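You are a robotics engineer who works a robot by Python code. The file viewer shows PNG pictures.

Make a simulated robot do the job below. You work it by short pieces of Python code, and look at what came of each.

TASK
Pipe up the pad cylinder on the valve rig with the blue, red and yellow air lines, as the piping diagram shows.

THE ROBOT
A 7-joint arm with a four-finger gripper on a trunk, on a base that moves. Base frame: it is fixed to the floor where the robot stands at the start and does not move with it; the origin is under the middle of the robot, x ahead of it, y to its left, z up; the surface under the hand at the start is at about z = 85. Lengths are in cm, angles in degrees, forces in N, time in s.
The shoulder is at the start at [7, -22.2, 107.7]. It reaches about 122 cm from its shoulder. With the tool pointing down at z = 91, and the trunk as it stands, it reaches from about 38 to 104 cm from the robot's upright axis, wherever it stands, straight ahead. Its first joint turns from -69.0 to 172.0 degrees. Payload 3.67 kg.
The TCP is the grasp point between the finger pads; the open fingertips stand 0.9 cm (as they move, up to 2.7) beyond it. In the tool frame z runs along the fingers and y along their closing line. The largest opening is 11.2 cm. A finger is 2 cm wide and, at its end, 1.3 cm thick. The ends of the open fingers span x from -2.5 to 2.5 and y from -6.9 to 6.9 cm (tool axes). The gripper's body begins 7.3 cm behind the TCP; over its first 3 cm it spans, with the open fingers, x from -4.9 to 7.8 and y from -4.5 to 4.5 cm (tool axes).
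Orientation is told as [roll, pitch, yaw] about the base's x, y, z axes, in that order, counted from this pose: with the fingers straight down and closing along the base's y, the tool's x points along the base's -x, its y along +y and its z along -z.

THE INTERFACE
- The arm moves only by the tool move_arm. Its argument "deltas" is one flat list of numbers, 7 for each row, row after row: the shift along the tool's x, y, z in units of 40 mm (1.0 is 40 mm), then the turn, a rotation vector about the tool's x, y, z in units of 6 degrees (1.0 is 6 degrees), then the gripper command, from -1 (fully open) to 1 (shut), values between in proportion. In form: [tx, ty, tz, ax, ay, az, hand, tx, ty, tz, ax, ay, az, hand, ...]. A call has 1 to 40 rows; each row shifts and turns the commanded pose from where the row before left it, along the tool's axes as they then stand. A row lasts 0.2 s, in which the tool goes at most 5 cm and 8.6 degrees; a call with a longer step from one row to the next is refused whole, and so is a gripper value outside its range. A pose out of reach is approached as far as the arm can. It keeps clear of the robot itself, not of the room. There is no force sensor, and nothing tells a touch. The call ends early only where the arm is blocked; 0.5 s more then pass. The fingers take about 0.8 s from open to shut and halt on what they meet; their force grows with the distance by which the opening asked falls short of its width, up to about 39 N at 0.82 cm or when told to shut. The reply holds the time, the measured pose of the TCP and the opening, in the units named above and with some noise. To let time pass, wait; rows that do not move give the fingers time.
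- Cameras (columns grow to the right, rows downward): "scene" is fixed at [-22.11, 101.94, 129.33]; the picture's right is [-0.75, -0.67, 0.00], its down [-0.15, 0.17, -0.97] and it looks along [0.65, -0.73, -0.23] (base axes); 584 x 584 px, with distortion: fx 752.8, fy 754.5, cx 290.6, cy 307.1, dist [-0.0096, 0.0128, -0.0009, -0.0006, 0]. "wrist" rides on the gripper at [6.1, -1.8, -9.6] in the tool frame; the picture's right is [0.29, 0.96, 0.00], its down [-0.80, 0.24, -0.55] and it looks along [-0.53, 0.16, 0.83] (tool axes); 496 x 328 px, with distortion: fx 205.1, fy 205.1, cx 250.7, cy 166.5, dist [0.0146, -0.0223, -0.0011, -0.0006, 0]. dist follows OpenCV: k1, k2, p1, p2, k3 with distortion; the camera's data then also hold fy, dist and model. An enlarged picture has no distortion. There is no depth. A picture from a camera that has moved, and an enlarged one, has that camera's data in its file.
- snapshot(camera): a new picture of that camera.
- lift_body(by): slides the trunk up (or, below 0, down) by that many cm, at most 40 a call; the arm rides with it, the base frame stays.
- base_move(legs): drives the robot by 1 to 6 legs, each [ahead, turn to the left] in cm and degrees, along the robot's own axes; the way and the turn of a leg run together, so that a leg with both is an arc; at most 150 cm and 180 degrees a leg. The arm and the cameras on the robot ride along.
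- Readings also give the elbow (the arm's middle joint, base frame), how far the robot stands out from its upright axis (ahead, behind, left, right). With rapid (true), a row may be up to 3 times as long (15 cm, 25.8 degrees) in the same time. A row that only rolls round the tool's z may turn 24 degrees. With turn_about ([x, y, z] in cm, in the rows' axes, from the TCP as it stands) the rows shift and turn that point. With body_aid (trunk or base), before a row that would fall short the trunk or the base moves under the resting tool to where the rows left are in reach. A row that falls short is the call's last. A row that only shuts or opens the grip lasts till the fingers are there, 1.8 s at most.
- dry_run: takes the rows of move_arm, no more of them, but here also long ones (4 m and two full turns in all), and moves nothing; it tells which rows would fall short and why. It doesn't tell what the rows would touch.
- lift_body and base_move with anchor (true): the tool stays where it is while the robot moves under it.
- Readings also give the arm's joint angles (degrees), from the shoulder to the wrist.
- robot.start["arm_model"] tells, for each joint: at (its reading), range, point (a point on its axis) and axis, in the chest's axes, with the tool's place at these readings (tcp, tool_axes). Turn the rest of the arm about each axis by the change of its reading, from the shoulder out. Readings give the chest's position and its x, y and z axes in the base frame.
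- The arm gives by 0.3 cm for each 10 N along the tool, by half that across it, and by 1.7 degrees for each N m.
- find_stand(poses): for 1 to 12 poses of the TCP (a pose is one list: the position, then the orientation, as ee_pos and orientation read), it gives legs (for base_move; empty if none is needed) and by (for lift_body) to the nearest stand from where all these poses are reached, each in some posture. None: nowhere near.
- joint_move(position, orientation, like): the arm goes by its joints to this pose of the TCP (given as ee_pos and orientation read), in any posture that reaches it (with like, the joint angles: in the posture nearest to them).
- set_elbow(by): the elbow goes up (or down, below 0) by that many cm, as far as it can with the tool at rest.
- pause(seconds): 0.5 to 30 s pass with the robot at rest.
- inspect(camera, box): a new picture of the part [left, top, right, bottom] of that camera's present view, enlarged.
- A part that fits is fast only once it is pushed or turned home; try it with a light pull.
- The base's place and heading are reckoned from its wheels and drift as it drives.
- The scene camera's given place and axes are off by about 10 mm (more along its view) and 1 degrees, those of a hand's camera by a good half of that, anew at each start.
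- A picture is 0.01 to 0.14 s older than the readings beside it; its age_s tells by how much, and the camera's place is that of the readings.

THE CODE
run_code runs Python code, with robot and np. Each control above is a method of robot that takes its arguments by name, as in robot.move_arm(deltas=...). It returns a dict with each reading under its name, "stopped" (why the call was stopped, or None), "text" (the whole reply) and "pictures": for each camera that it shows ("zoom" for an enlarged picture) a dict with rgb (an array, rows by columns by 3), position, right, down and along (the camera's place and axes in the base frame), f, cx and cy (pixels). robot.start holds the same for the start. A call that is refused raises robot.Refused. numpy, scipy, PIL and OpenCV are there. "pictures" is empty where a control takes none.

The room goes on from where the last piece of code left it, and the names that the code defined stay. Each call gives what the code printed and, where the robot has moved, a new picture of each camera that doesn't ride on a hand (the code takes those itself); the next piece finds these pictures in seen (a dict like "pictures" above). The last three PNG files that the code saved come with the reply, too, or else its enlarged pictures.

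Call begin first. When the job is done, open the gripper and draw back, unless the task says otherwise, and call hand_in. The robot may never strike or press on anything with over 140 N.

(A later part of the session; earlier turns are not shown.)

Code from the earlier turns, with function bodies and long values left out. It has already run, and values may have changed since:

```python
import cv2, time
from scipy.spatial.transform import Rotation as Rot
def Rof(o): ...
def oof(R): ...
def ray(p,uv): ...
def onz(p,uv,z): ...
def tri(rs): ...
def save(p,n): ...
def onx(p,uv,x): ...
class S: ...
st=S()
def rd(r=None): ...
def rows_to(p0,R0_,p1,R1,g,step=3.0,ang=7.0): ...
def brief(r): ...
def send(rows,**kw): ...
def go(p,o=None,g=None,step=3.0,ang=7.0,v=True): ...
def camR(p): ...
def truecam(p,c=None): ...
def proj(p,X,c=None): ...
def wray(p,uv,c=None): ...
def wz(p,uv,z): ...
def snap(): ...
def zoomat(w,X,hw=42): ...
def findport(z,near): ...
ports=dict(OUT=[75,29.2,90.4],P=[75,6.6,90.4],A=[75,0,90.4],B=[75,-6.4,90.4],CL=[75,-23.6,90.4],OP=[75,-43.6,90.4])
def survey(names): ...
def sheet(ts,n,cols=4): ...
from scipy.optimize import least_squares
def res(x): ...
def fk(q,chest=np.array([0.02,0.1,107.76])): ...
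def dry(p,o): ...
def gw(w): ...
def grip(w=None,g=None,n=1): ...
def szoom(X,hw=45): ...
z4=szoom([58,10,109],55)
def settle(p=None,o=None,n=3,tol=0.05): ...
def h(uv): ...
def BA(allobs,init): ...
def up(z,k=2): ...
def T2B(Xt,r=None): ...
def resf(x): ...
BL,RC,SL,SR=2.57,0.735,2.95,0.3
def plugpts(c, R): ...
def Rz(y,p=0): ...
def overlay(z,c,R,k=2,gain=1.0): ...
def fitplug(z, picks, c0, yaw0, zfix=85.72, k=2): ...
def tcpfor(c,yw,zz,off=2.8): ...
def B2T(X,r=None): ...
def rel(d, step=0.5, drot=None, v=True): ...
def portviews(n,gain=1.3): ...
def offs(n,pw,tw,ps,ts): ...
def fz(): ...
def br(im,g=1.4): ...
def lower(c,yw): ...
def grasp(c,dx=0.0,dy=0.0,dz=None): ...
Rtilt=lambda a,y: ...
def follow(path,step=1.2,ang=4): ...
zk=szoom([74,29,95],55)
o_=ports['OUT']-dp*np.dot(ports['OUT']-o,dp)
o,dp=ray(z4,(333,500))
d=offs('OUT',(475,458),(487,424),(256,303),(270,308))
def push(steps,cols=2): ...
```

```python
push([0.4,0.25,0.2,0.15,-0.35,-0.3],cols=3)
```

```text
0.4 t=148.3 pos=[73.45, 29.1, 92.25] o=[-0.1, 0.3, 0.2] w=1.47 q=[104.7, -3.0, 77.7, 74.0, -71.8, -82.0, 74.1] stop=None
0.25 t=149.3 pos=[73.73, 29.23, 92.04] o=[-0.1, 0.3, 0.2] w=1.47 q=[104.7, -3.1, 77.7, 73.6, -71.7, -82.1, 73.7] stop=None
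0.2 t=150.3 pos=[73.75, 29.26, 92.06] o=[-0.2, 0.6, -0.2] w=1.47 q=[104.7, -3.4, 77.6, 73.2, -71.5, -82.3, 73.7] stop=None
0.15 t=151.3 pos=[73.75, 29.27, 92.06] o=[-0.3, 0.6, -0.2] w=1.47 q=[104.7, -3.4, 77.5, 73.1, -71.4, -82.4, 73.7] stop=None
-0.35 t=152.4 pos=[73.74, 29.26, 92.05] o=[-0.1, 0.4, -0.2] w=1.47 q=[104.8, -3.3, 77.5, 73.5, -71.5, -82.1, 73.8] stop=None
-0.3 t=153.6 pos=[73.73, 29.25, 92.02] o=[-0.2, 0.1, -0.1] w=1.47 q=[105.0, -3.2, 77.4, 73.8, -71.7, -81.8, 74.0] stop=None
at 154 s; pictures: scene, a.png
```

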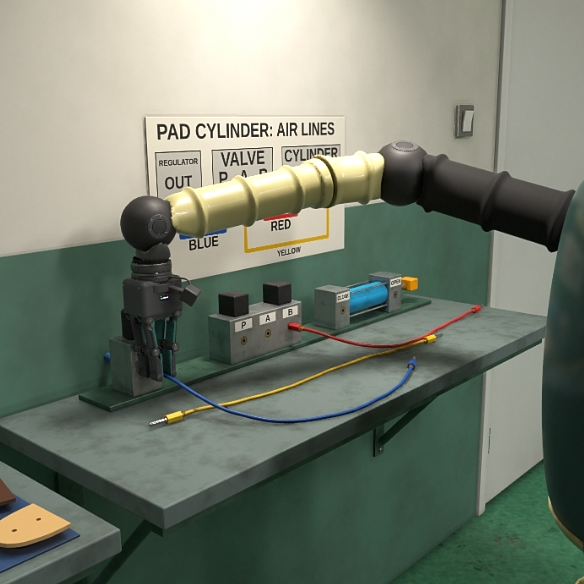

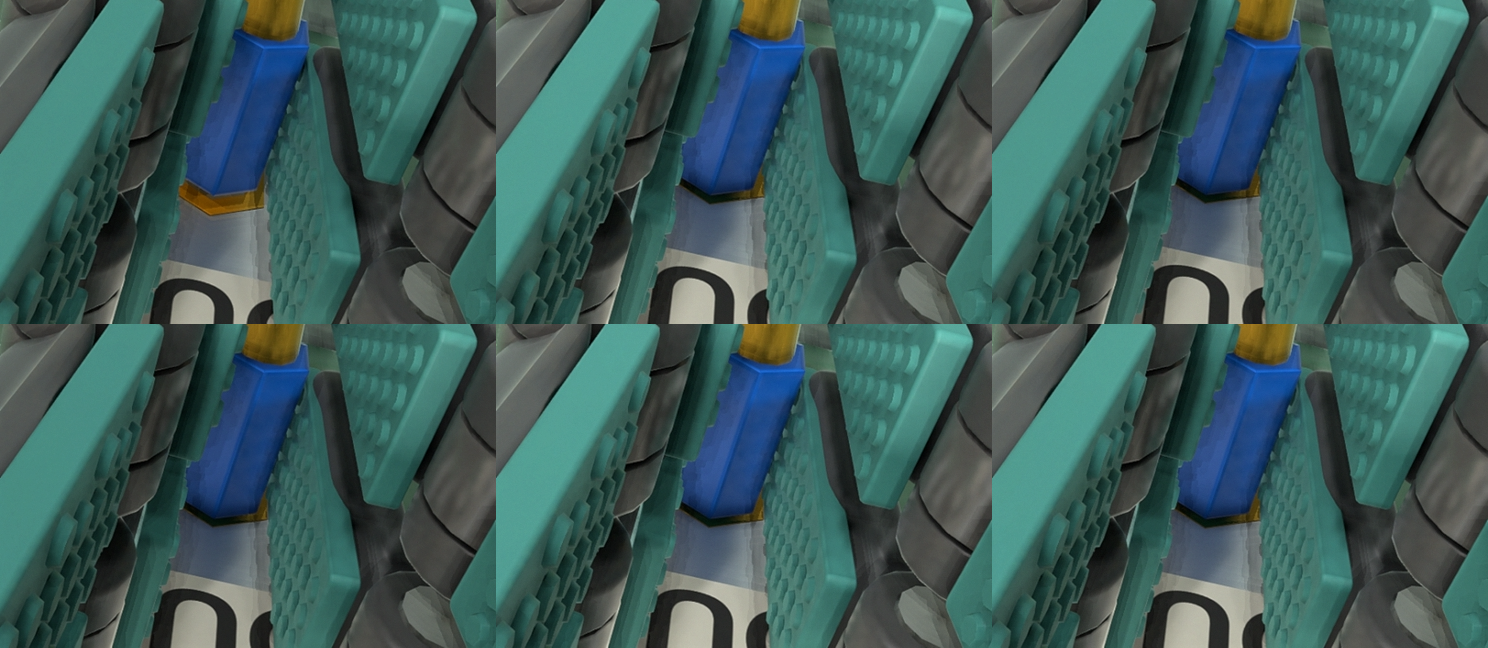

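```python
def release():
    rel([0.15,0,0],step=0.2,v=False);grip(3.2,n=3);rel([-1.0,0,0],v=False);rel([0,0,7],step=1.0)
release()
save(szoom(ports['OUT'],25),'b.png')
def topview(ws,z0=85.4,k=9):
    xs=np.arange(84,36,-1/k);ys=np.arange(52,-68,-1/k)
    Y,X=np.meshgrid(ys,xs);Pp=np.c_[X.ravel(),Y.ravel(),np.full(X.size,z0)]
    acc=np.zeros(X.shape+(3,),np.uint8);best=np.full(X.shape,1e9)
    for w in ws:
        uv=proj(w,Pp).astype(np.float32).reshape(X.shape+(2,))
        o,R=truecam(w);q=((Pp-o)@R).reshape(X.shape+(3,))
        m=np.zeros((328,496),np.uint8);m[:]=1
        cv2.fillPoly(m,[np.array(FM,np.int32)],0)
        ok=cv2.remap(m,uv[...,0],uv[...,1],cv2.INTER_NEAREST,borderValue=0)>0
        ok&=(q[...,2]>0)&(np.hypot(q[...,0],q[...,1])<1.45*q[...,2])
        cost=np.hypot(X-o[0],Y-o[1]);sel=ok&(cost<best)
        im=cv2.remap(w['rgb'],uv[...,0],uv[...,1],cv2.INTER_CUBIC);acc[sel]=im[sel];best[sel]=cost[sel]
    for y in range(-60,51,10):
        u=int((52-y)*k);cv2.line(acc,(u,0),(u,8),(255,255,255));cv2.putText(acc,str(y),(u-10,22),0,0.4,(255,255,255))
    for x in range(40,81,10):
        v=int((84-x)*k);cv2.line(acc,(0,v),(8,v),(255,255,255));cv2.putText(acc,str(x),(10,v+4),0,0.4,(255,255,255))
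    return acc
FM=[(0,80),(50,82),(110,64),(150,70),(150,170),(110,230),(160,250),(165,278),(345,300),(345,250),(320,205),(335,178),(366,138),(390,142),(450,180),(496,205),(496,328),(0,328)]
def overview(ys=(25,0,-25,-45)):
    ws=[]
    for y in ys:
        go([64,y,112],[0,0,0],g=-1,step=4,v=False);rd();ws.append(snap())
    save(topview(ws),'a.png');return ws
go([64,25,110],[0,0,0])
ws=overview()
```

```text
t=155.0 pos=[73.75, 29.01, 92.11] o=[-0.3, -0.2, 0.0] w=3.26 q=[105.1, -3.2, 77.2, 73.8, -71.8, -81.9, 74.0] stop=None
t=157.9 pos=[72.85, 29.06, 99.15] o=[-0.3, -0.3, -0.1] w=3.26 q=[108.5, -2.8, 80.7, 73.7, -69.7, -86.1, 74.2] stop=None
t=159.3 pos=[64.11, 24.96, 109.9] o=[0.0, 0.0, 0.0] w=3.26 q=[116.2, 4.0, 86.3, 86.5, -64.0, -90.0, 81.8] stop=None
at 168 s; pictures: scene, b.png, a.png
```

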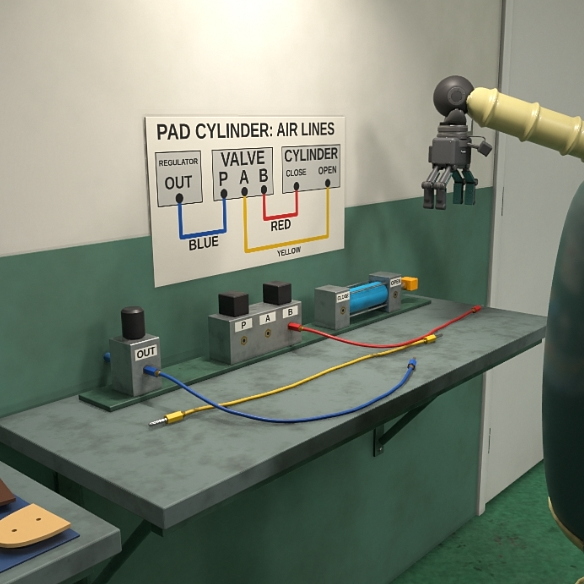

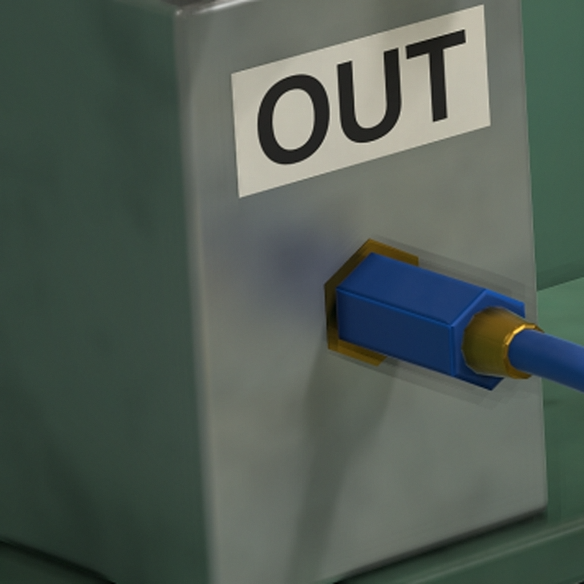

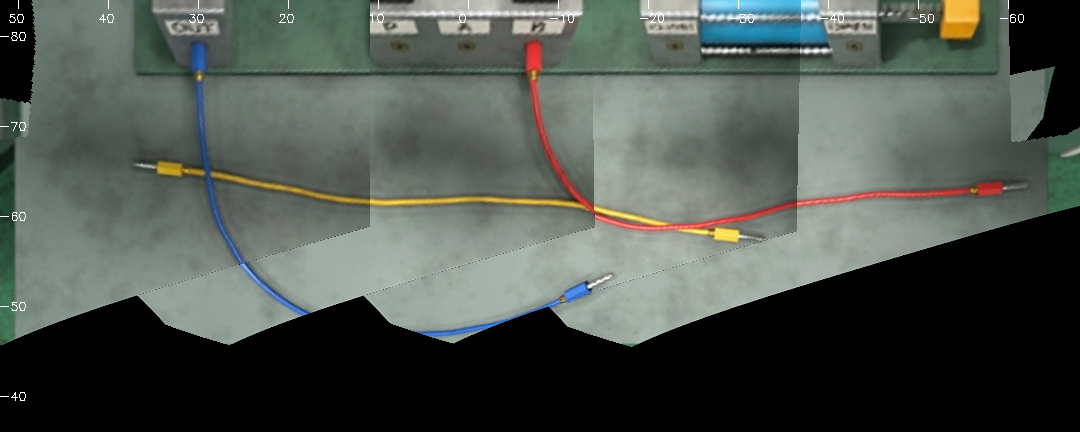

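```python
go([62,-5,108],[0,0,45],g=gw(3.5),step=4)
go([61.7,8,94],[0,0,90]);rd();w=snap();save(up(w),'a.png')
def hosepts(w,col,z0=85.3,box=(225,0,275,300)):
    hsv=cv2.cvtColor(w['rgb'],cv2.COLOR_RGB2HSV).astype(int)
    H,S_,V=hsv[...,0],hsv[...,1],hsv[...,2]
    m={'y':(H>17)&(H<32)&(S_>150)&(V>70),'r':((H<6)|(H>172))&(S_>130)&(V>60),'b':(H>100)&(H<122)&(S_>140)&(V>50)}[col]
    out=[]
    for v in range(box[1],box[3],10):
        us=np.nonzero(m[v,box[0]:box[2]])[0]
        if len(us)>=2: out.append(wz(w,(us.mean()+box[0],v),z0))
    return np.array(out)
print(hosepts(w,'y',box=(190,0,320,280)))
```

```text
t=171.6 pos=[62.06, -4.97, 108.52] o=[-0.1, -0.3, 45.2] w=3.52 q=[113.9, 37.0, 88.6, 112.1, -67.5, -94.5, 30.7] stop=None
t=173.5 pos=[61.79, 7.89, 93.86] o=[0.4, 0.3, 90.0] w=3.52 q=[102.5, 23.5, 85.9, 110.4, -78.6, -87.3, -3.8] stop=None
[[61.668  0.574 85.3  ]
 [61.641  1.12  85.3  ]
 [61.613  1.687 85.3  ]
 [61.551  2.266 85.3  ]
 [61.521  2.881 85.3  ]
 [61.524  3.533 85.3  ]
 [61.456  4.194 85.3  ]
 [61.458  4.909 85.3  ]
 [61.422  5.649 85.3  ]
 [61.385  6.428 85.3  ]
 [61.385  7.261 85.3  ]
 [61.345  8.128 85.3  ]
 [61.344  9.057 85.3  ]
 [61.343 10.041 85.3  ]
 [61.431 11.112 85.3  ]
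 [61.478 12.236 85.3  ]
 [61.671 13.474 85.3  ]
 [61.828 14.779 85.3  ]
 [62.045 16.189 85.3  ]
 [62.436 17.744 85.3  ]
 [62.8   19.397 85.3  ]
 [63.134 21.157 85.3  ]
 [63.378 23.021 85.3  ]
 [63.824 25.091 85.3  ]
 [64.117 27.281 85.3  ]]
at 174 s; pictures: scene, a.png
```

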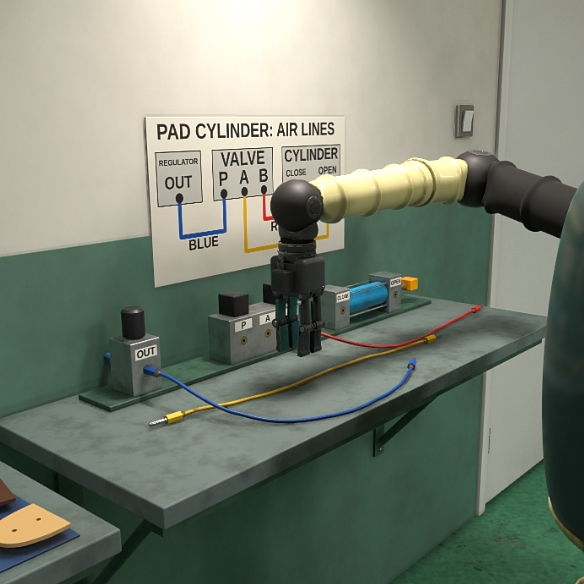

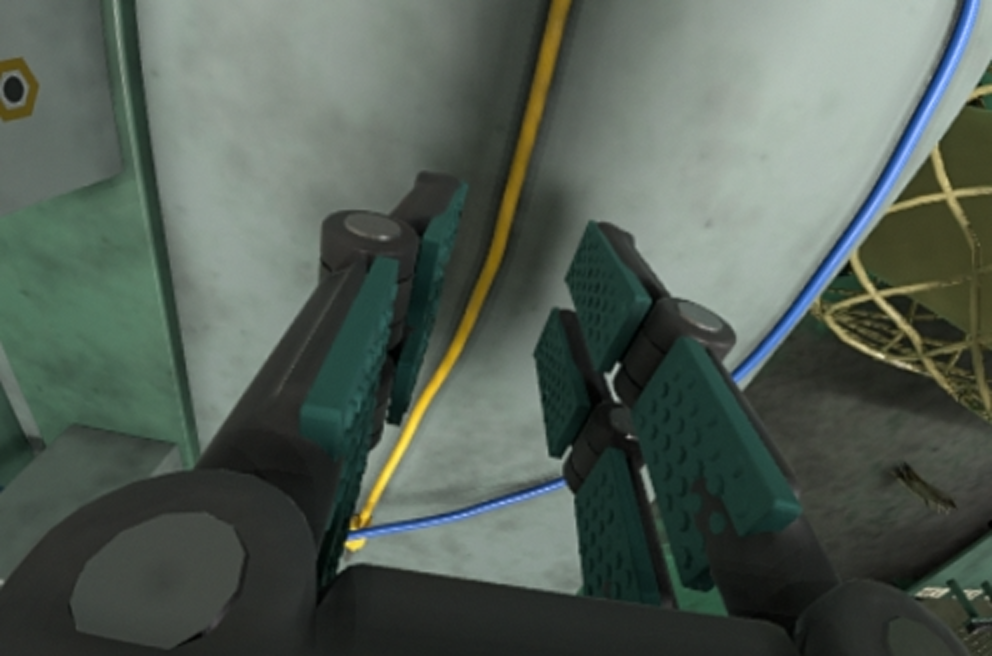

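```python
go([61.45,8,89],[0,0,91],g=gw(2.0),step=1.5);rd()
rel([0,0,87.7-st.last['ee_pos'][2]],step=0.5);rd()
grip(0.35,n=4);rd();save(szoom([61.4,8,86.5],35),'b.png');save(br(up(fz())),'a.png')
rel([0,0,0.4]);rel([0,-15,0],step=0.8)
```

```text
t=175.3 pos=[61.2, 8.1, 89.07] o=[0.0, -0.2, 91.1] w=2.04 q=[99.3, 23.6, 83.8, 112.0, -83.0, -84.5, -3.6] stop=None
t=176.6 pos=[61.16, 7.98, 87.72] o=[0.1, -0.2, 91.1] w=2.0 q=[98.3, 23.5, 83.3, 111.9, -84.1, -84.0, -3.5] stop=None
t=178.8 pos=[61.18, 8.15, 87.61] o=[0.0, 0.0, 91.1] w=0.55 q=[98.4, 23.4, 83.2, 111.9, -84.1, -83.9, -3.4] stop=None
t=180.5 pos=[61.21, 7.96, 87.85] o=[0.0, 0.0, 91.1] w=0.53 q=[98.6, 23.4, 83.3, 111.9, -83.8, -84.0, -3.5] stop=None
t=184.8 pos=[61.21, -7.02, 87.89] o=[0.1, 0.0, 91.3] w=0.59 q=[100.2, 40.5, 81.5, 120.0, -84.1, -84.6, -12.5] stop=None
at 185 s; pictures: scene, b.png, a.png
```

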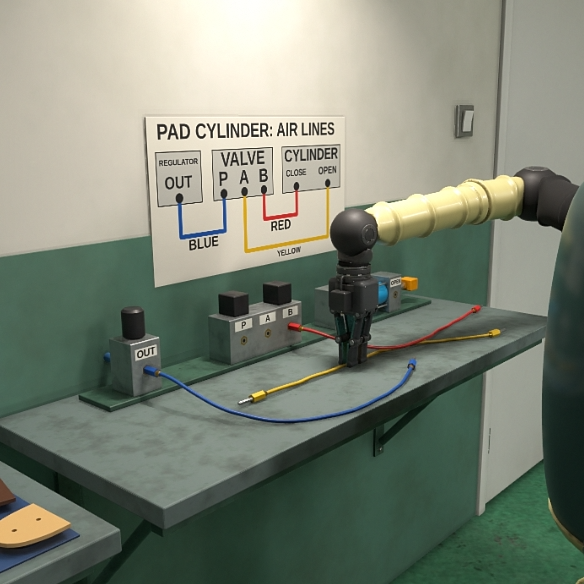

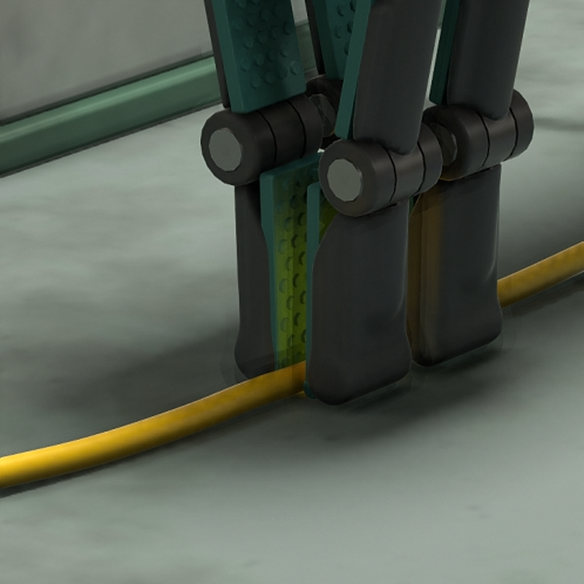

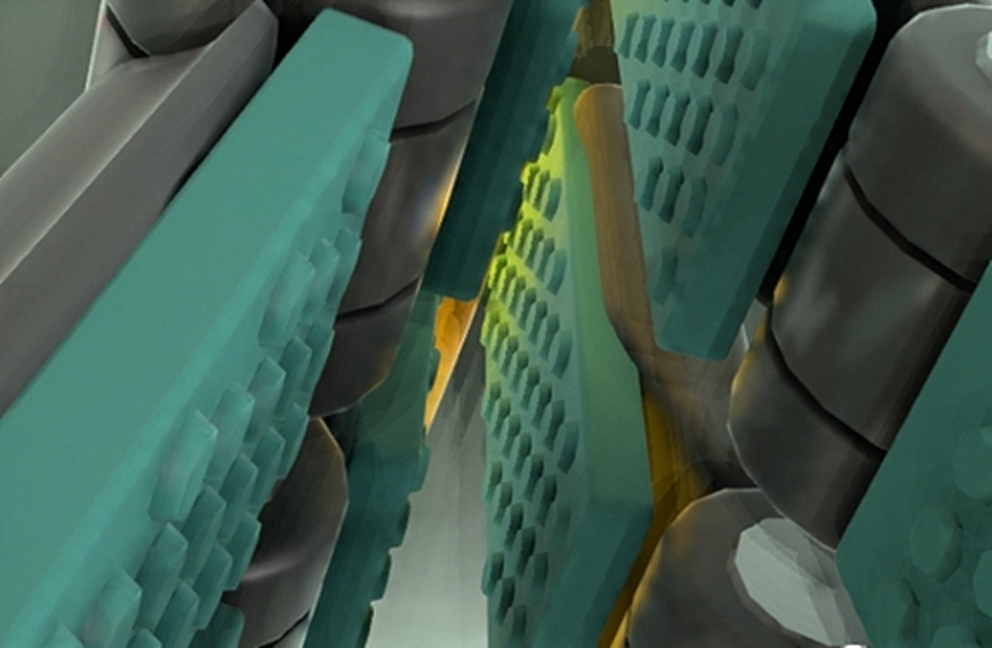

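```python
rel([0,0,-0.2]);grip(2.2,n=3);rel([0,0,6],step=1.5)
go([61.5,4,94],[0,0,90]);rd();w=snap();save(up(w),'a.png');hp=hosepts(w,'y',box=(190,0,320,280));print(hp)
```

```text
t=188.7 pos=[61.26, -7.0, 87.75] o=[0.1, 0.1, 91.2] w=0.56 q=[99.1, 40.6, 82.2, 120.1, -84.9, -84.9, -12.3] stop=None
t=189.8 pos=[61.4, -7.03, 87.73] o=[0.0, 0.1, 91.2] w=2.2 q=[99.2, 40.5, 82.2, 120.0, -84.8, -85.0, -12.4] stop=None
t=191.1 pos=[61.34, -6.94, 93.71] o=[0.0, 0.0, 91.2] w=2.2 q=[103.1, 40.6, 85.0, 119.2, -79.5, -88.3, -13.1] stop=None
t=192.3 pos=[61.36, 4.0, 93.98] o=[-0.1, -0.1, 90.2] w=2.2 q=[103.0, 28.1, 85.4, 113.8, -79.1, -86.7, -5.2] stop=None
[[61.047 -3.466 85.3  ]
 [61.04  -2.912 85.3  ]
 [61.034 -2.338 85.3  ]
 [61.028 -1.741 85.3  ]
 [61.055 -1.107 85.3  ]
 [61.049 -0.456 85.3  ]
 [61.043  0.226 85.3  ]
 [61.111  0.964 85.3  ]
 [61.144  1.729 85.3  ]
 [61.257  2.558 85.3  ]
 [61.336  3.42  85.3  ]
 [61.419  4.331 85.3  ]
 [61.465  5.283 85.3  ]
 [61.469  6.278 85.3  ]
 [61.474  7.335 85.3  ]
 [61.525  8.474 85.3  ]
 [61.58   9.687 85.3  ]
 [61.736 11.013 85.3  ]
 [61.739 17.114 85.3  ]
 [62.11  19.061 85.3  ]]
at 193 s; pictures: scene, a.png
```

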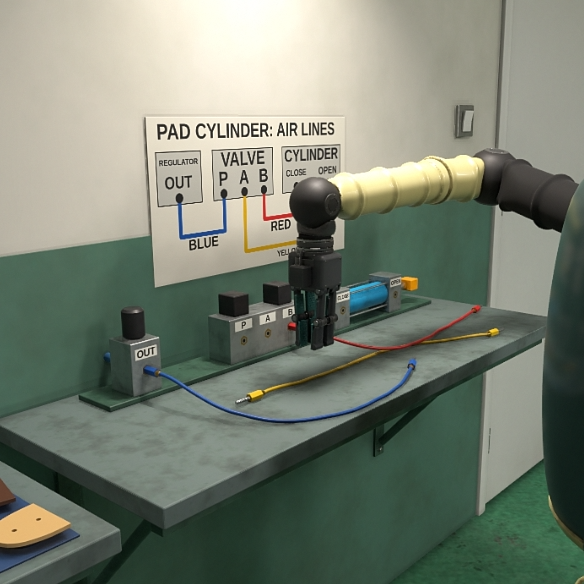

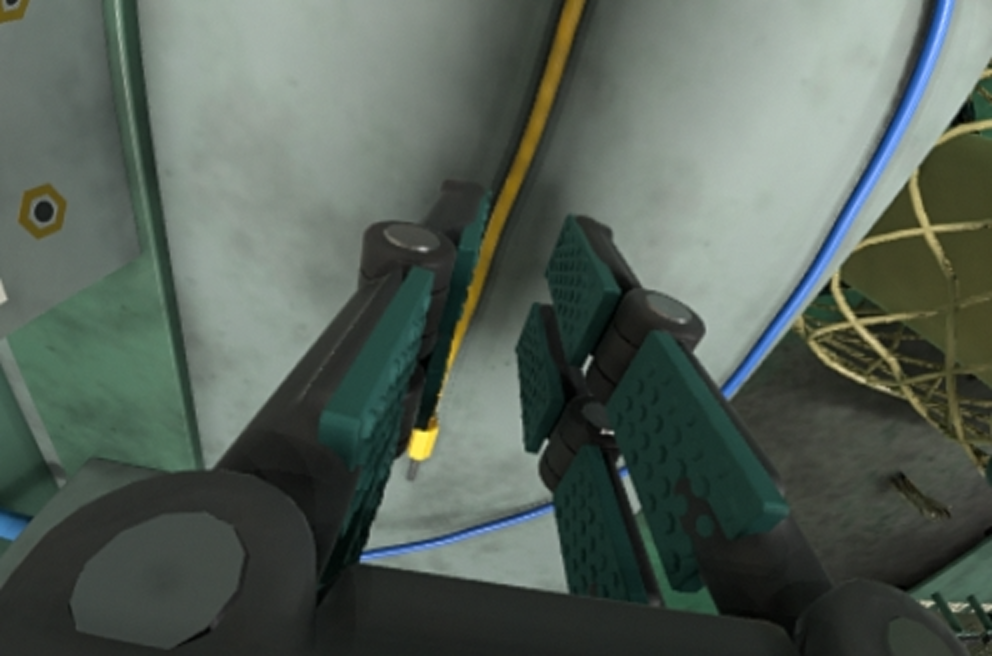

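```python
go([61.4,4,89],[0,0,87],g=gw(2.0),step=1.5);rd()
rel([0,0,87.7-st.last['ee_pos'][2]],step=0.5);rd()
grip(0.35,n=4);rd()
rel([0,0,0.4]);rel([0,-10,0],step=0.8,drot=[0,0,3])
rel([0,0,-0.2]);grip(2.2,n=3);rel([0,0,6],step=1.5)
go([62,6,95],[0,0,86],g=gw(4.5));rd();w=snap();save(w,'b.png')
z=zoomat(w,[62.3,9.5,85.7],55);save(br(up(z),1.2),'a.png')
```

```text
t=193.9 pos=[61.43, 3.82, 88.98] o=[0.1, 0.1, 87.0] w=1.93 q=[100.2, 28.1, 82.9, 114.3, -82.5, -84.3, -1.7] stop=None
t=195.4 pos=[61.56, 4.03, 87.89] o=[0.2, 0.1, 87.0] w=1.93 q=[99.8, 27.9, 81.9, 114.2, -83.3, -83.4, -1.7] stop=None
t=197.1 pos=[61.58, 4.0, 87.89] o=[0.1, 0.1, 87.0] w=0.57 q=[99.8, 28.0, 81.9, 114.2, -83.3, -83.4, -1.7] stop=None
t=198.2 pos=[61.52, 3.94, 88.11] o=[0.1, 0.0, 87.0] w=0.57 q=[99.8, 28.0, 82.6, 114.2, -83.0, -84.0, -1.7] stop=None
t=201.3 pos=[61.58, -6.14, 88.23] o=[0.2, 0.3, 90.0] w=0.57 q=[101.1, 39.1, 81.1, 119.2, -83.2, -84.6, -11.0] stop=None
t=201.9 pos=[61.47, -5.96, 88.04] o=[0.3, 0.3, 90.0] w=0.57 q=[101.0, 39.1, 81.0, 119.2, -83.3, -84.5, -11.0] stop=None
t=203.0 pos=[61.42, -5.91, 88.01] o=[0.3, 0.3, 90.0] w=2.15 q=[101.0, 39.1, 81.0, 119.2, -83.3, -84.4, -10.9] stop=None
t=204.4 pos=[61.42, -5.97, 94.14] o=[0.2, 0.3, 90.0] w=2.15 q=[105.2, 39.1, 83.7, 118.3, -77.9, -87.8, -11.8] stop=None
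t=205.9 pos=[62.05, 6.11, 95.11] o=[0.4, 0.0, 85.7] w=4.44 q=[105.3, 25.4, 83.8, 111.0, -76.6, -85.6, -1.5] stop=None
at 207 s; pictures: scene, b.png, a.png
```

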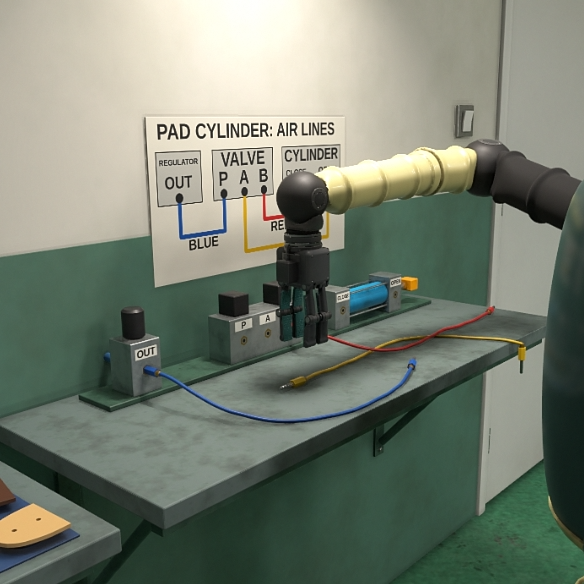

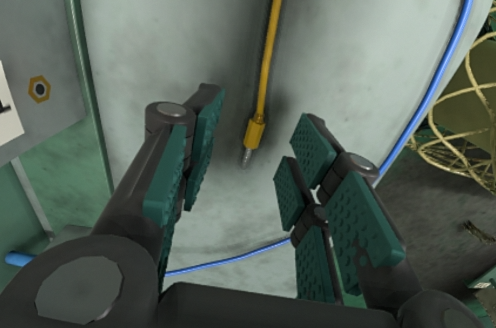

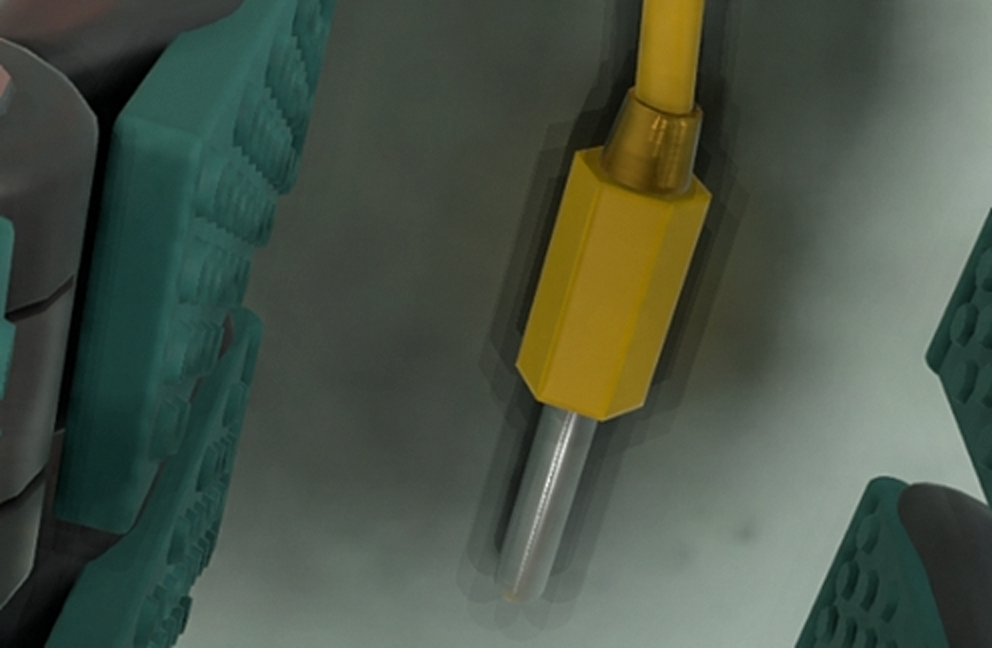

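```python
save(robot.inspect(camera='scene',box=[370,270,560,400])['pictures']['zoom'],'b.png')
def plugpts(c,R):
    a=np.radians(np.arange(6)*60+90);hx=np.c_[np.zeros(6),RC*np.cos(a),RC*np.sin(a)]
    return c+hx@R.T, c+(hx-[BL,0,0])@R.T, c+R[:,0]*SL
def Rz(y,p=0,r=0): return Rot.from_euler('ZYX',[y,-p,r],degrees=True).as_matrix()
def fitplug2(z,picks,c0,yaw0,roll0=0,zfix=85.72,k=2,freepitch=True):
    def res(x):
        f,b,t=plugpts(np.array([x[0],x[1],x[3]]),Rz(x[2],x[5],x[4]));out=[]
        for n,uv in picks.items():
            X=t if n=='T' else (f if n[0]=='F' else b)[int(n[1])]
            out+=list(proj(z,X)-((np.array(uv)+0.5)/k-0.5))
        return np.r_[out,(x[3]-zfix)/0.03,x[5]/(3 if freepitch else 0.01)]
    s=least_squares(res,[c0[0],c0[1],yaw0,zfix,roll0,0])
    print('fit x,y,yaw,z,roll,pitch',s.x,'res',s.fun);return np.array([s.x[0],s.x[1],s.x[3]]),s.x[2],s.x[4]
pk=dict(F0=(603,421),F5=(644,405),F1=(537,402),F2=(516,366),R0=(668,202),R5=(712,195),R1=(599,180),R2=(577,152))
c,yw,ro=fitplug2(z,pk,[62,9.5],86,-30)
z=lower(c,yw)
save(overlay(z,c,Rz(yw,0,ro),gain=1.4),'a.png')
```

```text
fit x,y,yaw,z,roll,pitch [ 61.258  10.028  87.436  85.72  -19.562   0.748] res [-0.3    0.136 -0.326  0.889  0.339 -0.799  0.672  0.086  0.488  0.59
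 -0.506 -0.592  0.213  0.44  -0.574 -0.743 -0.     0.249]
t=209.4 pos=[61.1, 7.14, 88.64] o=[-0.2, -0.1, 87.5] w=3.23 q=[101.6, 24.4, 81.3, 112.9, -81.9, -82.2, -0.4] stop=None
at 210 s; pictures: scene, b.png, a.png
```

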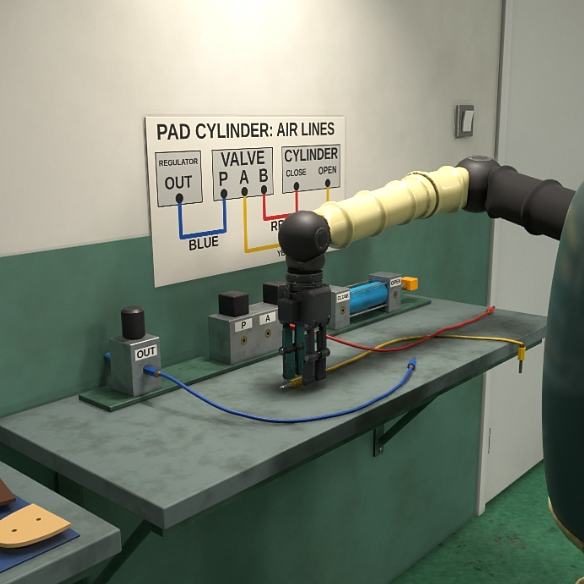

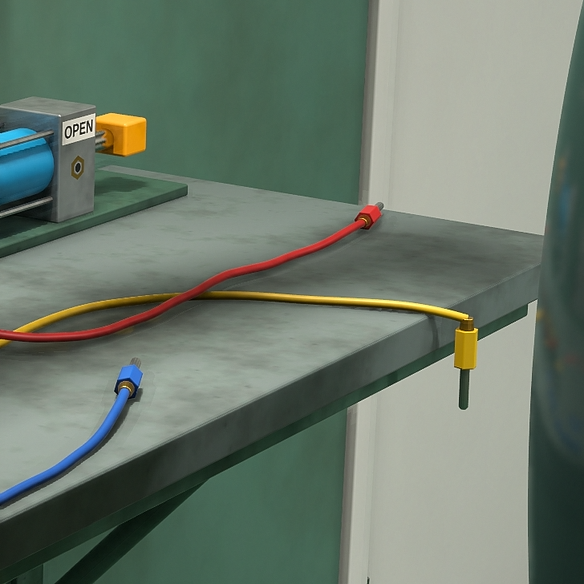

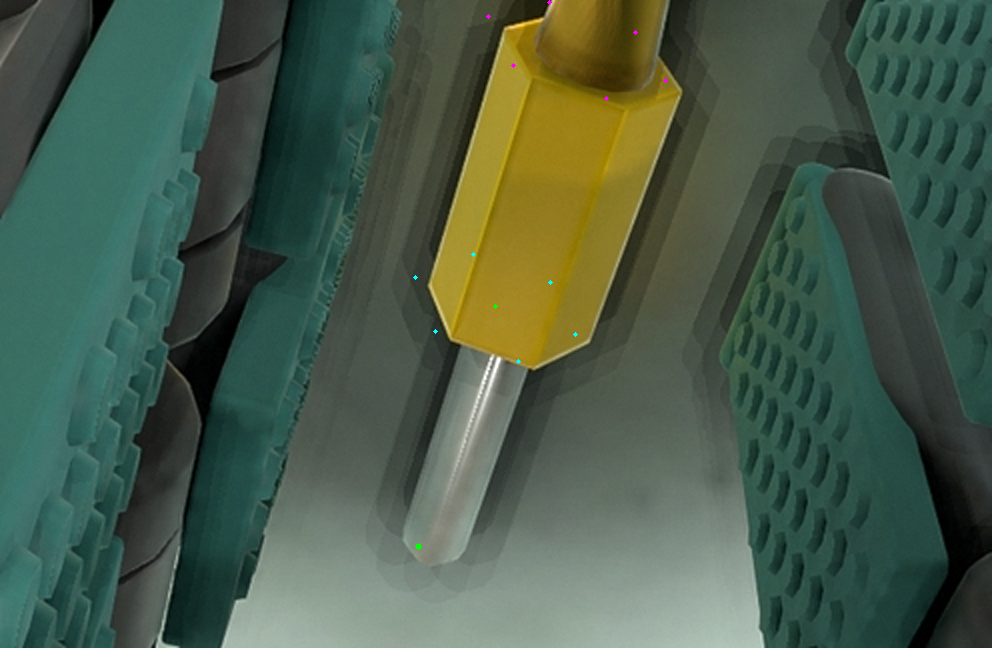

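```python
grasp(c,dx=-0.03,dy=0.0,dz=-0.85)
rel([0,0,3],step=1.0)
```

```text
t=210.7 pos=[61.12, 6.91, 87.71] o=[-0.2, -0.1, 87.5] w=3.23 q=[101.2, 24.3, 80.5, 112.9, -82.6, -81.5, -0.4] stop=None
t=212.0 pos=[61.13, 6.88, 87.7] o=[-0.2, -0.1, 87.5] w=1.77 q=[101.2, 24.4, 80.5, 112.9, -82.6, -81.5, -0.4] stop=None
t=213.2 pos=[61.08, 6.93, 87.68] o=[-0.2, -0.1, 87.5] w=1.53 q=[101.2, 24.3, 80.5, 112.9, -82.6, -81.4, -0.3] stop=None
t=214.7 pos=[61.1, 6.93, 90.94] o=[-0.2, -0.2, 87.5] w=1.53 q=[102.5, 24.7, 82.4, 112.7, -80.5, -83.3, -0.8] stop=None
at 215 s; pictures: scene, b.png, a.png
```

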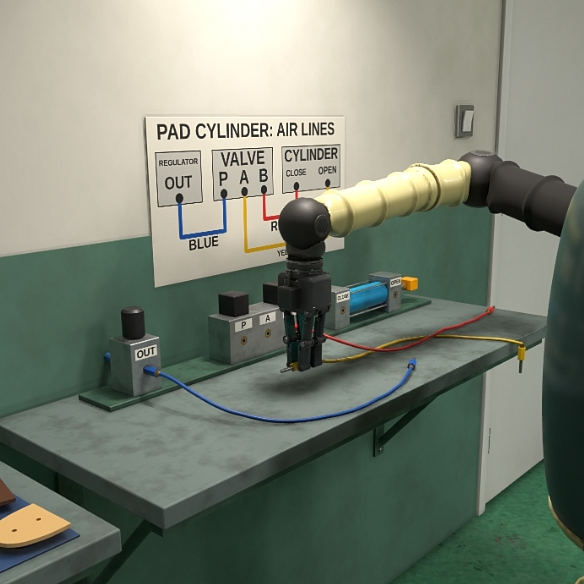

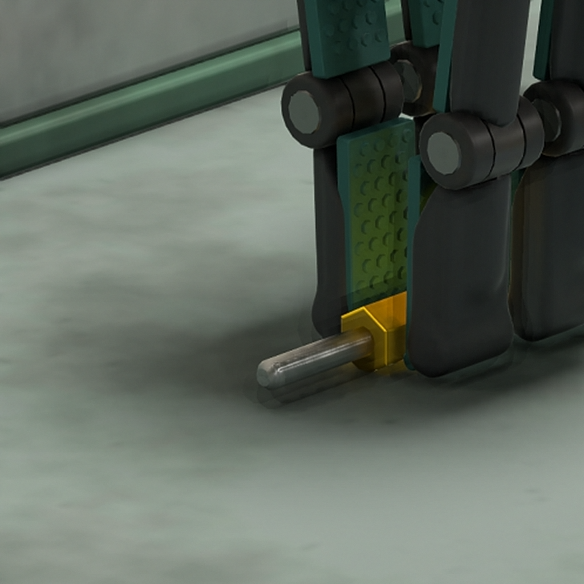

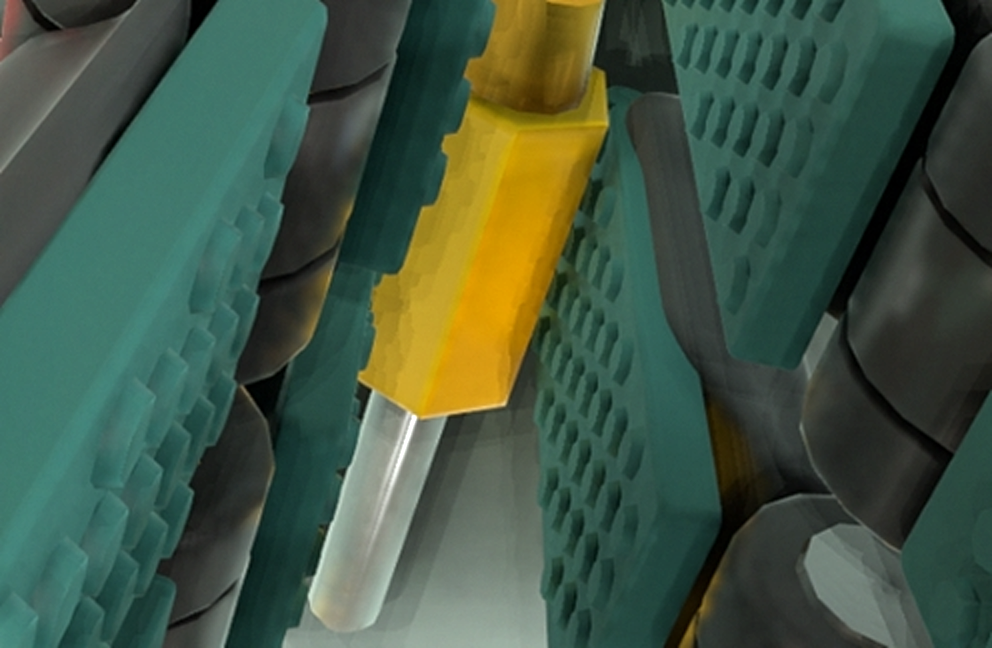

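```python
def rz(box=[370,270,560,400]): 
    im=robot.inspect(camera='scene',box=box)['pictures']['zoom']['rgb'];return im[140:460]
ts=[]
for i in range(3):
    rel([0.5,2.5,0],step=0.4);ts.append(rz())
sheet(ts,'a.png',2)
```

```text
t=216.4 pos=[61.58, 9.59, 90.65] o=[-0.2, -0.1, 87.5] w=1.5 q=[102.2, 21.7, 82.5, 110.2, -80.5, -83.2, -0.3] stop=None
t=218.3 pos=[62.16, 11.97, 90.77] o=[-0.1, -0.1, 87.6] w=1.5 q=[102.1, 18.9, 82.7, 107.7, -80.2, -83.2, -0.1] stop=None
t=220.2 pos=[62.68, 14.63, 90.8] o=[-0.2, -0.1, 87.5] w=1.5 q=[101.9, 16.1, 82.7, 104.9, -80.1, -83.1, 0.0] stop=None
at 220 s; pictures: scene, a.png
```

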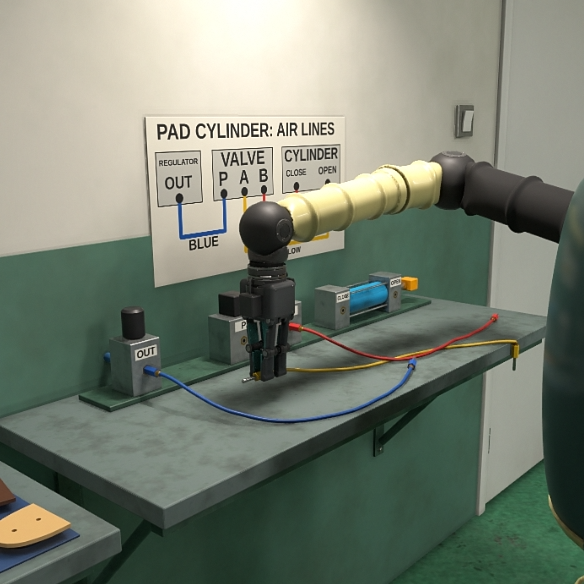

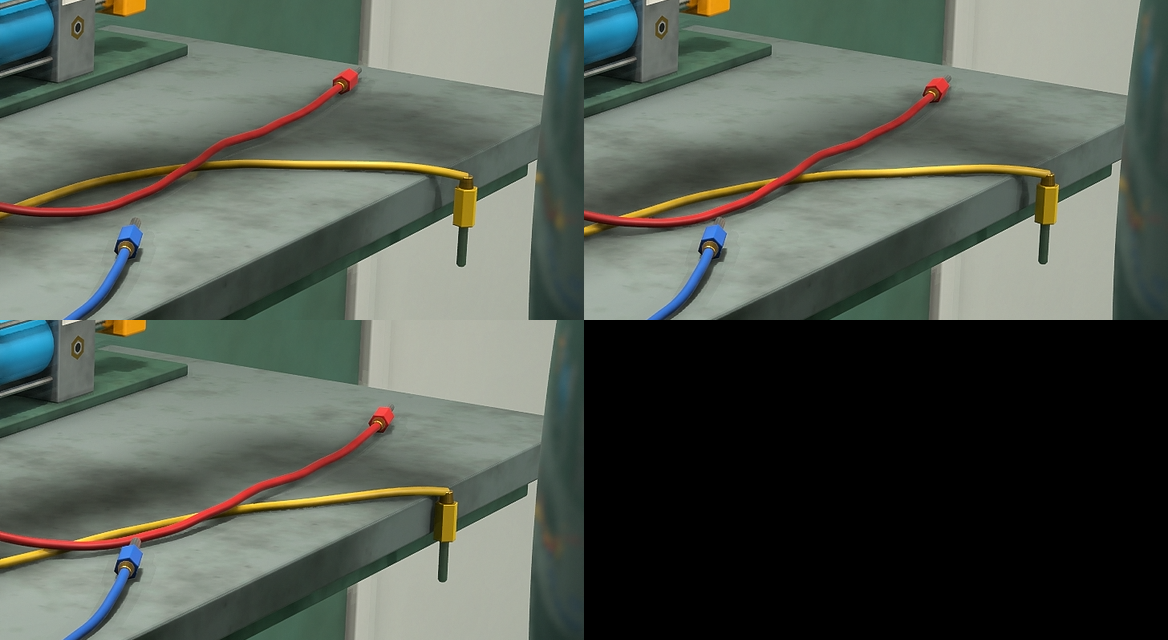

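```python
follow([([65,12,93],[0,0,65]),([67,6,93],[0,0,30]),([67,0.2,92.3],[0,0,0])])
go([67,0.2,92.25],[0,0,0]);rd()
rel([2.1,0.0,0.0]);portviews('A');
```

```text
t=226.0 pos=[66.97, 0.06, 92.11] o=[0.1, 0.1, -0.2] w=1.51 q=[107.8, 29.9, 75.8, 108.5, -76.7, -80.5, 75.7] stop=None
t=226.7 pos=[67.11, 0.18, 92.28] o=[-0.2, -0.1, 0.2] w=1.51 q=[108.0, 29.7, 75.8, 108.5, -76.8, -80.6, 75.6] stop=None
t=228.6 pos=[69.24, 0.15, 92.3] o=[-0.2, -0.1, 0.2] w=1.48 q=[107.6, 29.1, 75.8, 105.5, -76.7, -81.0, 73.3] stop=None
port wrist None pred [448.939 445.357] port scene (array([265.77 , 281.885]), array([267.182, 282.188]))
at 229 s; pictures: scene, a.png, b.png
```

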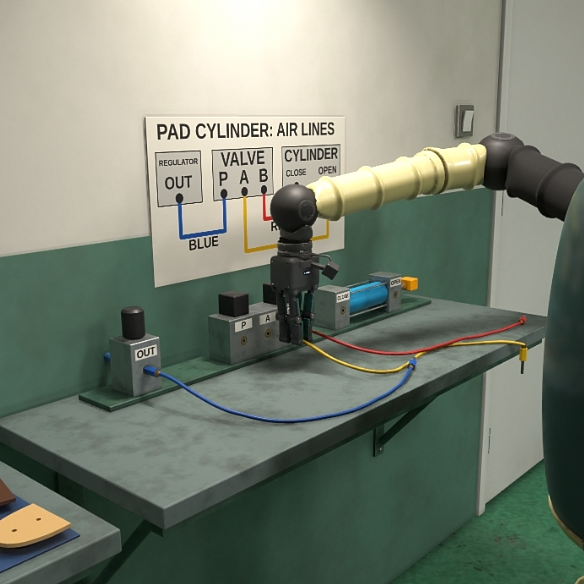

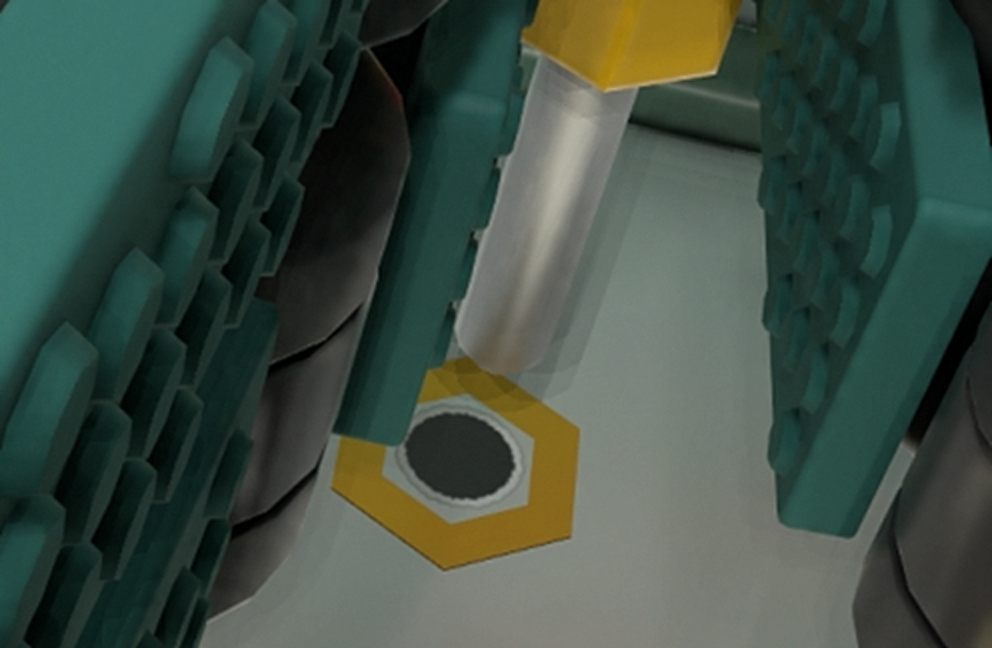

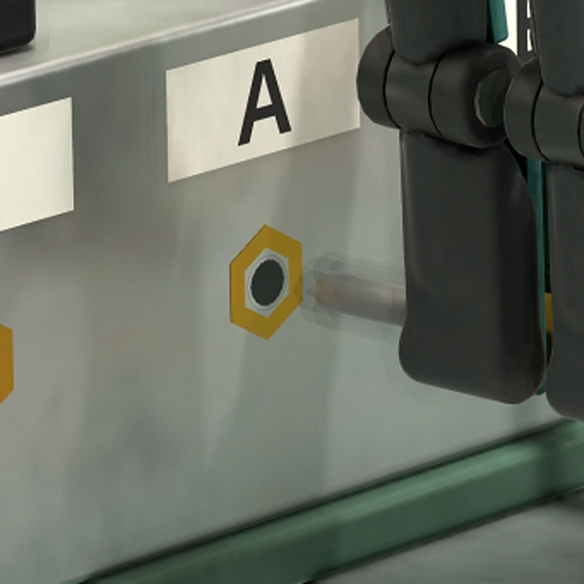

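```python
d=offs('A',(458,460),(503,357),(266,282),(320,292))
rel([-d[0]-0.35,-d[1],-d[2]]);portviews('A');
```

```text
tip-port [-1.178  0.031  0.085] miss [0.036 0.036]
line y,z [0.049 0.071]
t=229.8 pos=[69.98, 0.14, 92.23] o=[-0.2, -0.1, 0.2] w=1.48 q=[106.9, 28.8, 76.3, 104.3, -77.1, -81.5, 72.6] stop=None
port wrist None pred [447.679 454.349] port scene None
at 230 s; pictures: scene, a.png, b.png
```

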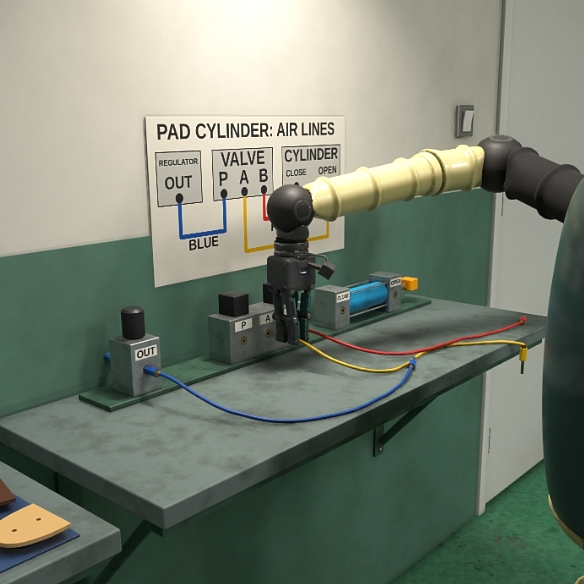

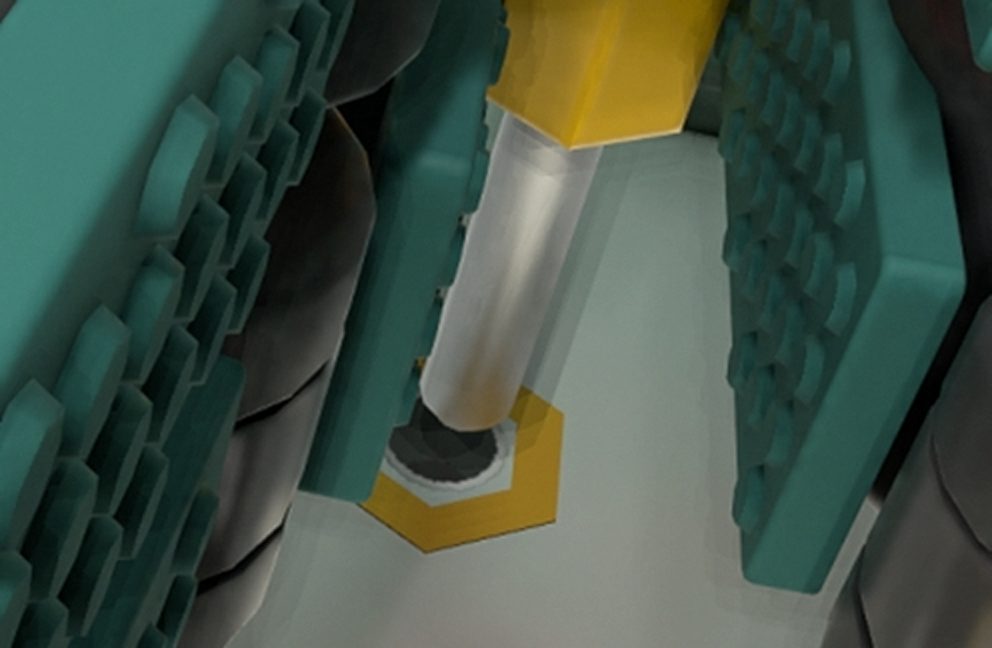

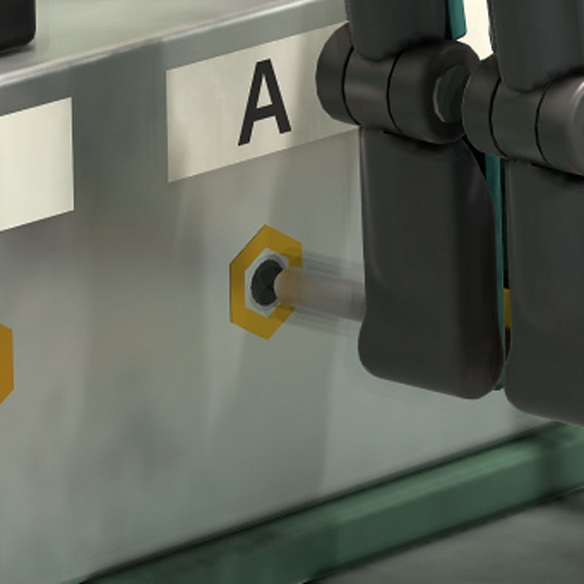

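```python
d=offs('A',(442,443),(467,414),(266,282),(281,286))
rel([0,-d[1],-d[2]])
push([0.8,1.0,0.6,0.6])
```

```text
tip-port [-0.379  0.077  0.038] miss [0.025 0.025]
line y,z [0.089 0.028]
t=230.8 pos=[69.92, 0.08, 92.15] o=[-0.2, -0.1, 0.2] w=1.48 q=[106.9, 29.0, 76.3, 104.5, -77.1, -81.5, 72.6] stop=None
0.8 t=232.5 pos=[70.83, 0.12, 92.18] o=[-0.1, -0.1, 0.4] w=1.48 q=[106.8, 28.6, 76.1, 103.3, -76.9, -81.4, 71.5] stop=None
1.0 t=234.1 pos=[71.82, 0.15, 92.11] o=[-0.2, 0.2, 0.4] w=1.48 q=[106.8, 28.1, 75.8, 101.7, -76.4, -81.5, 70.3] stop=None
0.6 t=235.5 pos=[72.24, 0.05, 92.07] o=[-0.2, 0.1, 0.4] w=1.48 q=[106.3, 28.0, 76.4, 101.0, -76.8, -81.9, 70.1] stop=None
0.6 t=237.1 pos=[72.75, 0.15, 92.19] o=[-0.2, 0.4, 0.2] w=1.48 q=[106.3, 27.7, 76.2, 100.0, -76.5, -82.0, 69.4] stop=None
at 237 s; pictures: scene, a.png
```

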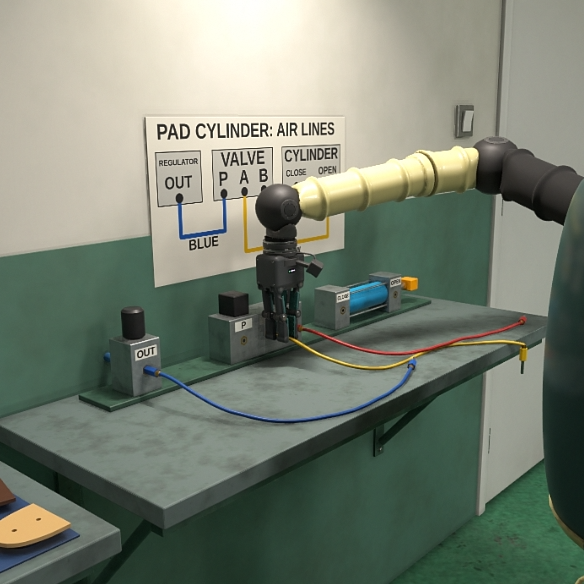

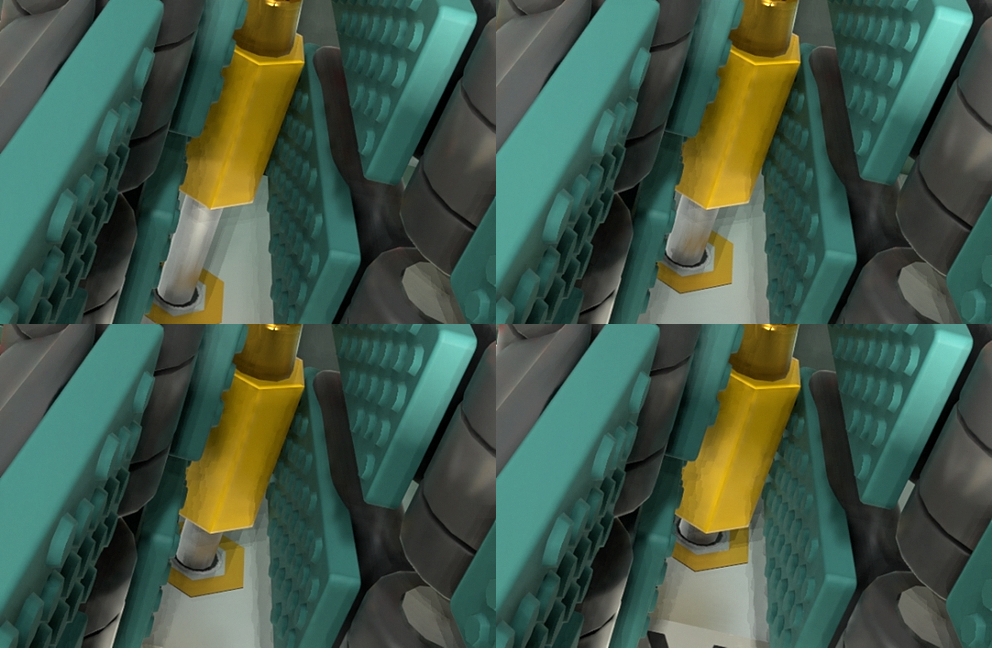

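```python
push([0.5,0.25,0.2,0.15,-0.35,-0.3],cols=3)
```

```text
0.5 t=238.2 pos=[73.16, 0.07, 92.12] o=[-0.1, 0.2, 0.2] w=1.48 q=[106.3, 27.5, 76.1, 99.4, -76.6, -81.9, 68.9] stop=None
0.25 t=239.3 pos=[73.44, 0.02, 92.14] o=[-0.1, 0.3, 0.3] w=1.48 q=[106.3, 27.4, 76.0, 99.1, -76.3, -82.0, 68.5] stop=None
0.2 t=240.2 pos=[73.45, 0.03, 92.16] o=[-0.3, 0.5, 0.3] w=1.48 q=[106.3, 27.3, 76.0, 98.8, -76.1, -82.0, 68.4] stop=None
0.15 t=241.0 pos=[73.45, 0.03, 92.17] o=[-0.1, 0.8, 0.3] w=1.48 q=[106.3, 27.2, 75.9, 98.7, -76.0, -82.1, 68.3] stop=None
-0.35 t=242.1 pos=[73.45, 0.03, 92.15] o=[-0.1, 0.3, 0.3] w=1.48 q=[106.4, 27.4, 75.9, 99.0, -76.1, -81.9, 68.4] stop=None
-0.3 t=243.2 pos=[73.44, 0.03, 92.14] o=[-0.1, 0.3, 0.3] w=1.48 q=[106.5, 27.4, 75.8, 99.2, -76.2, -81.8, 68.6] stop=None
at 243 s; pictures: scene, a.png
```

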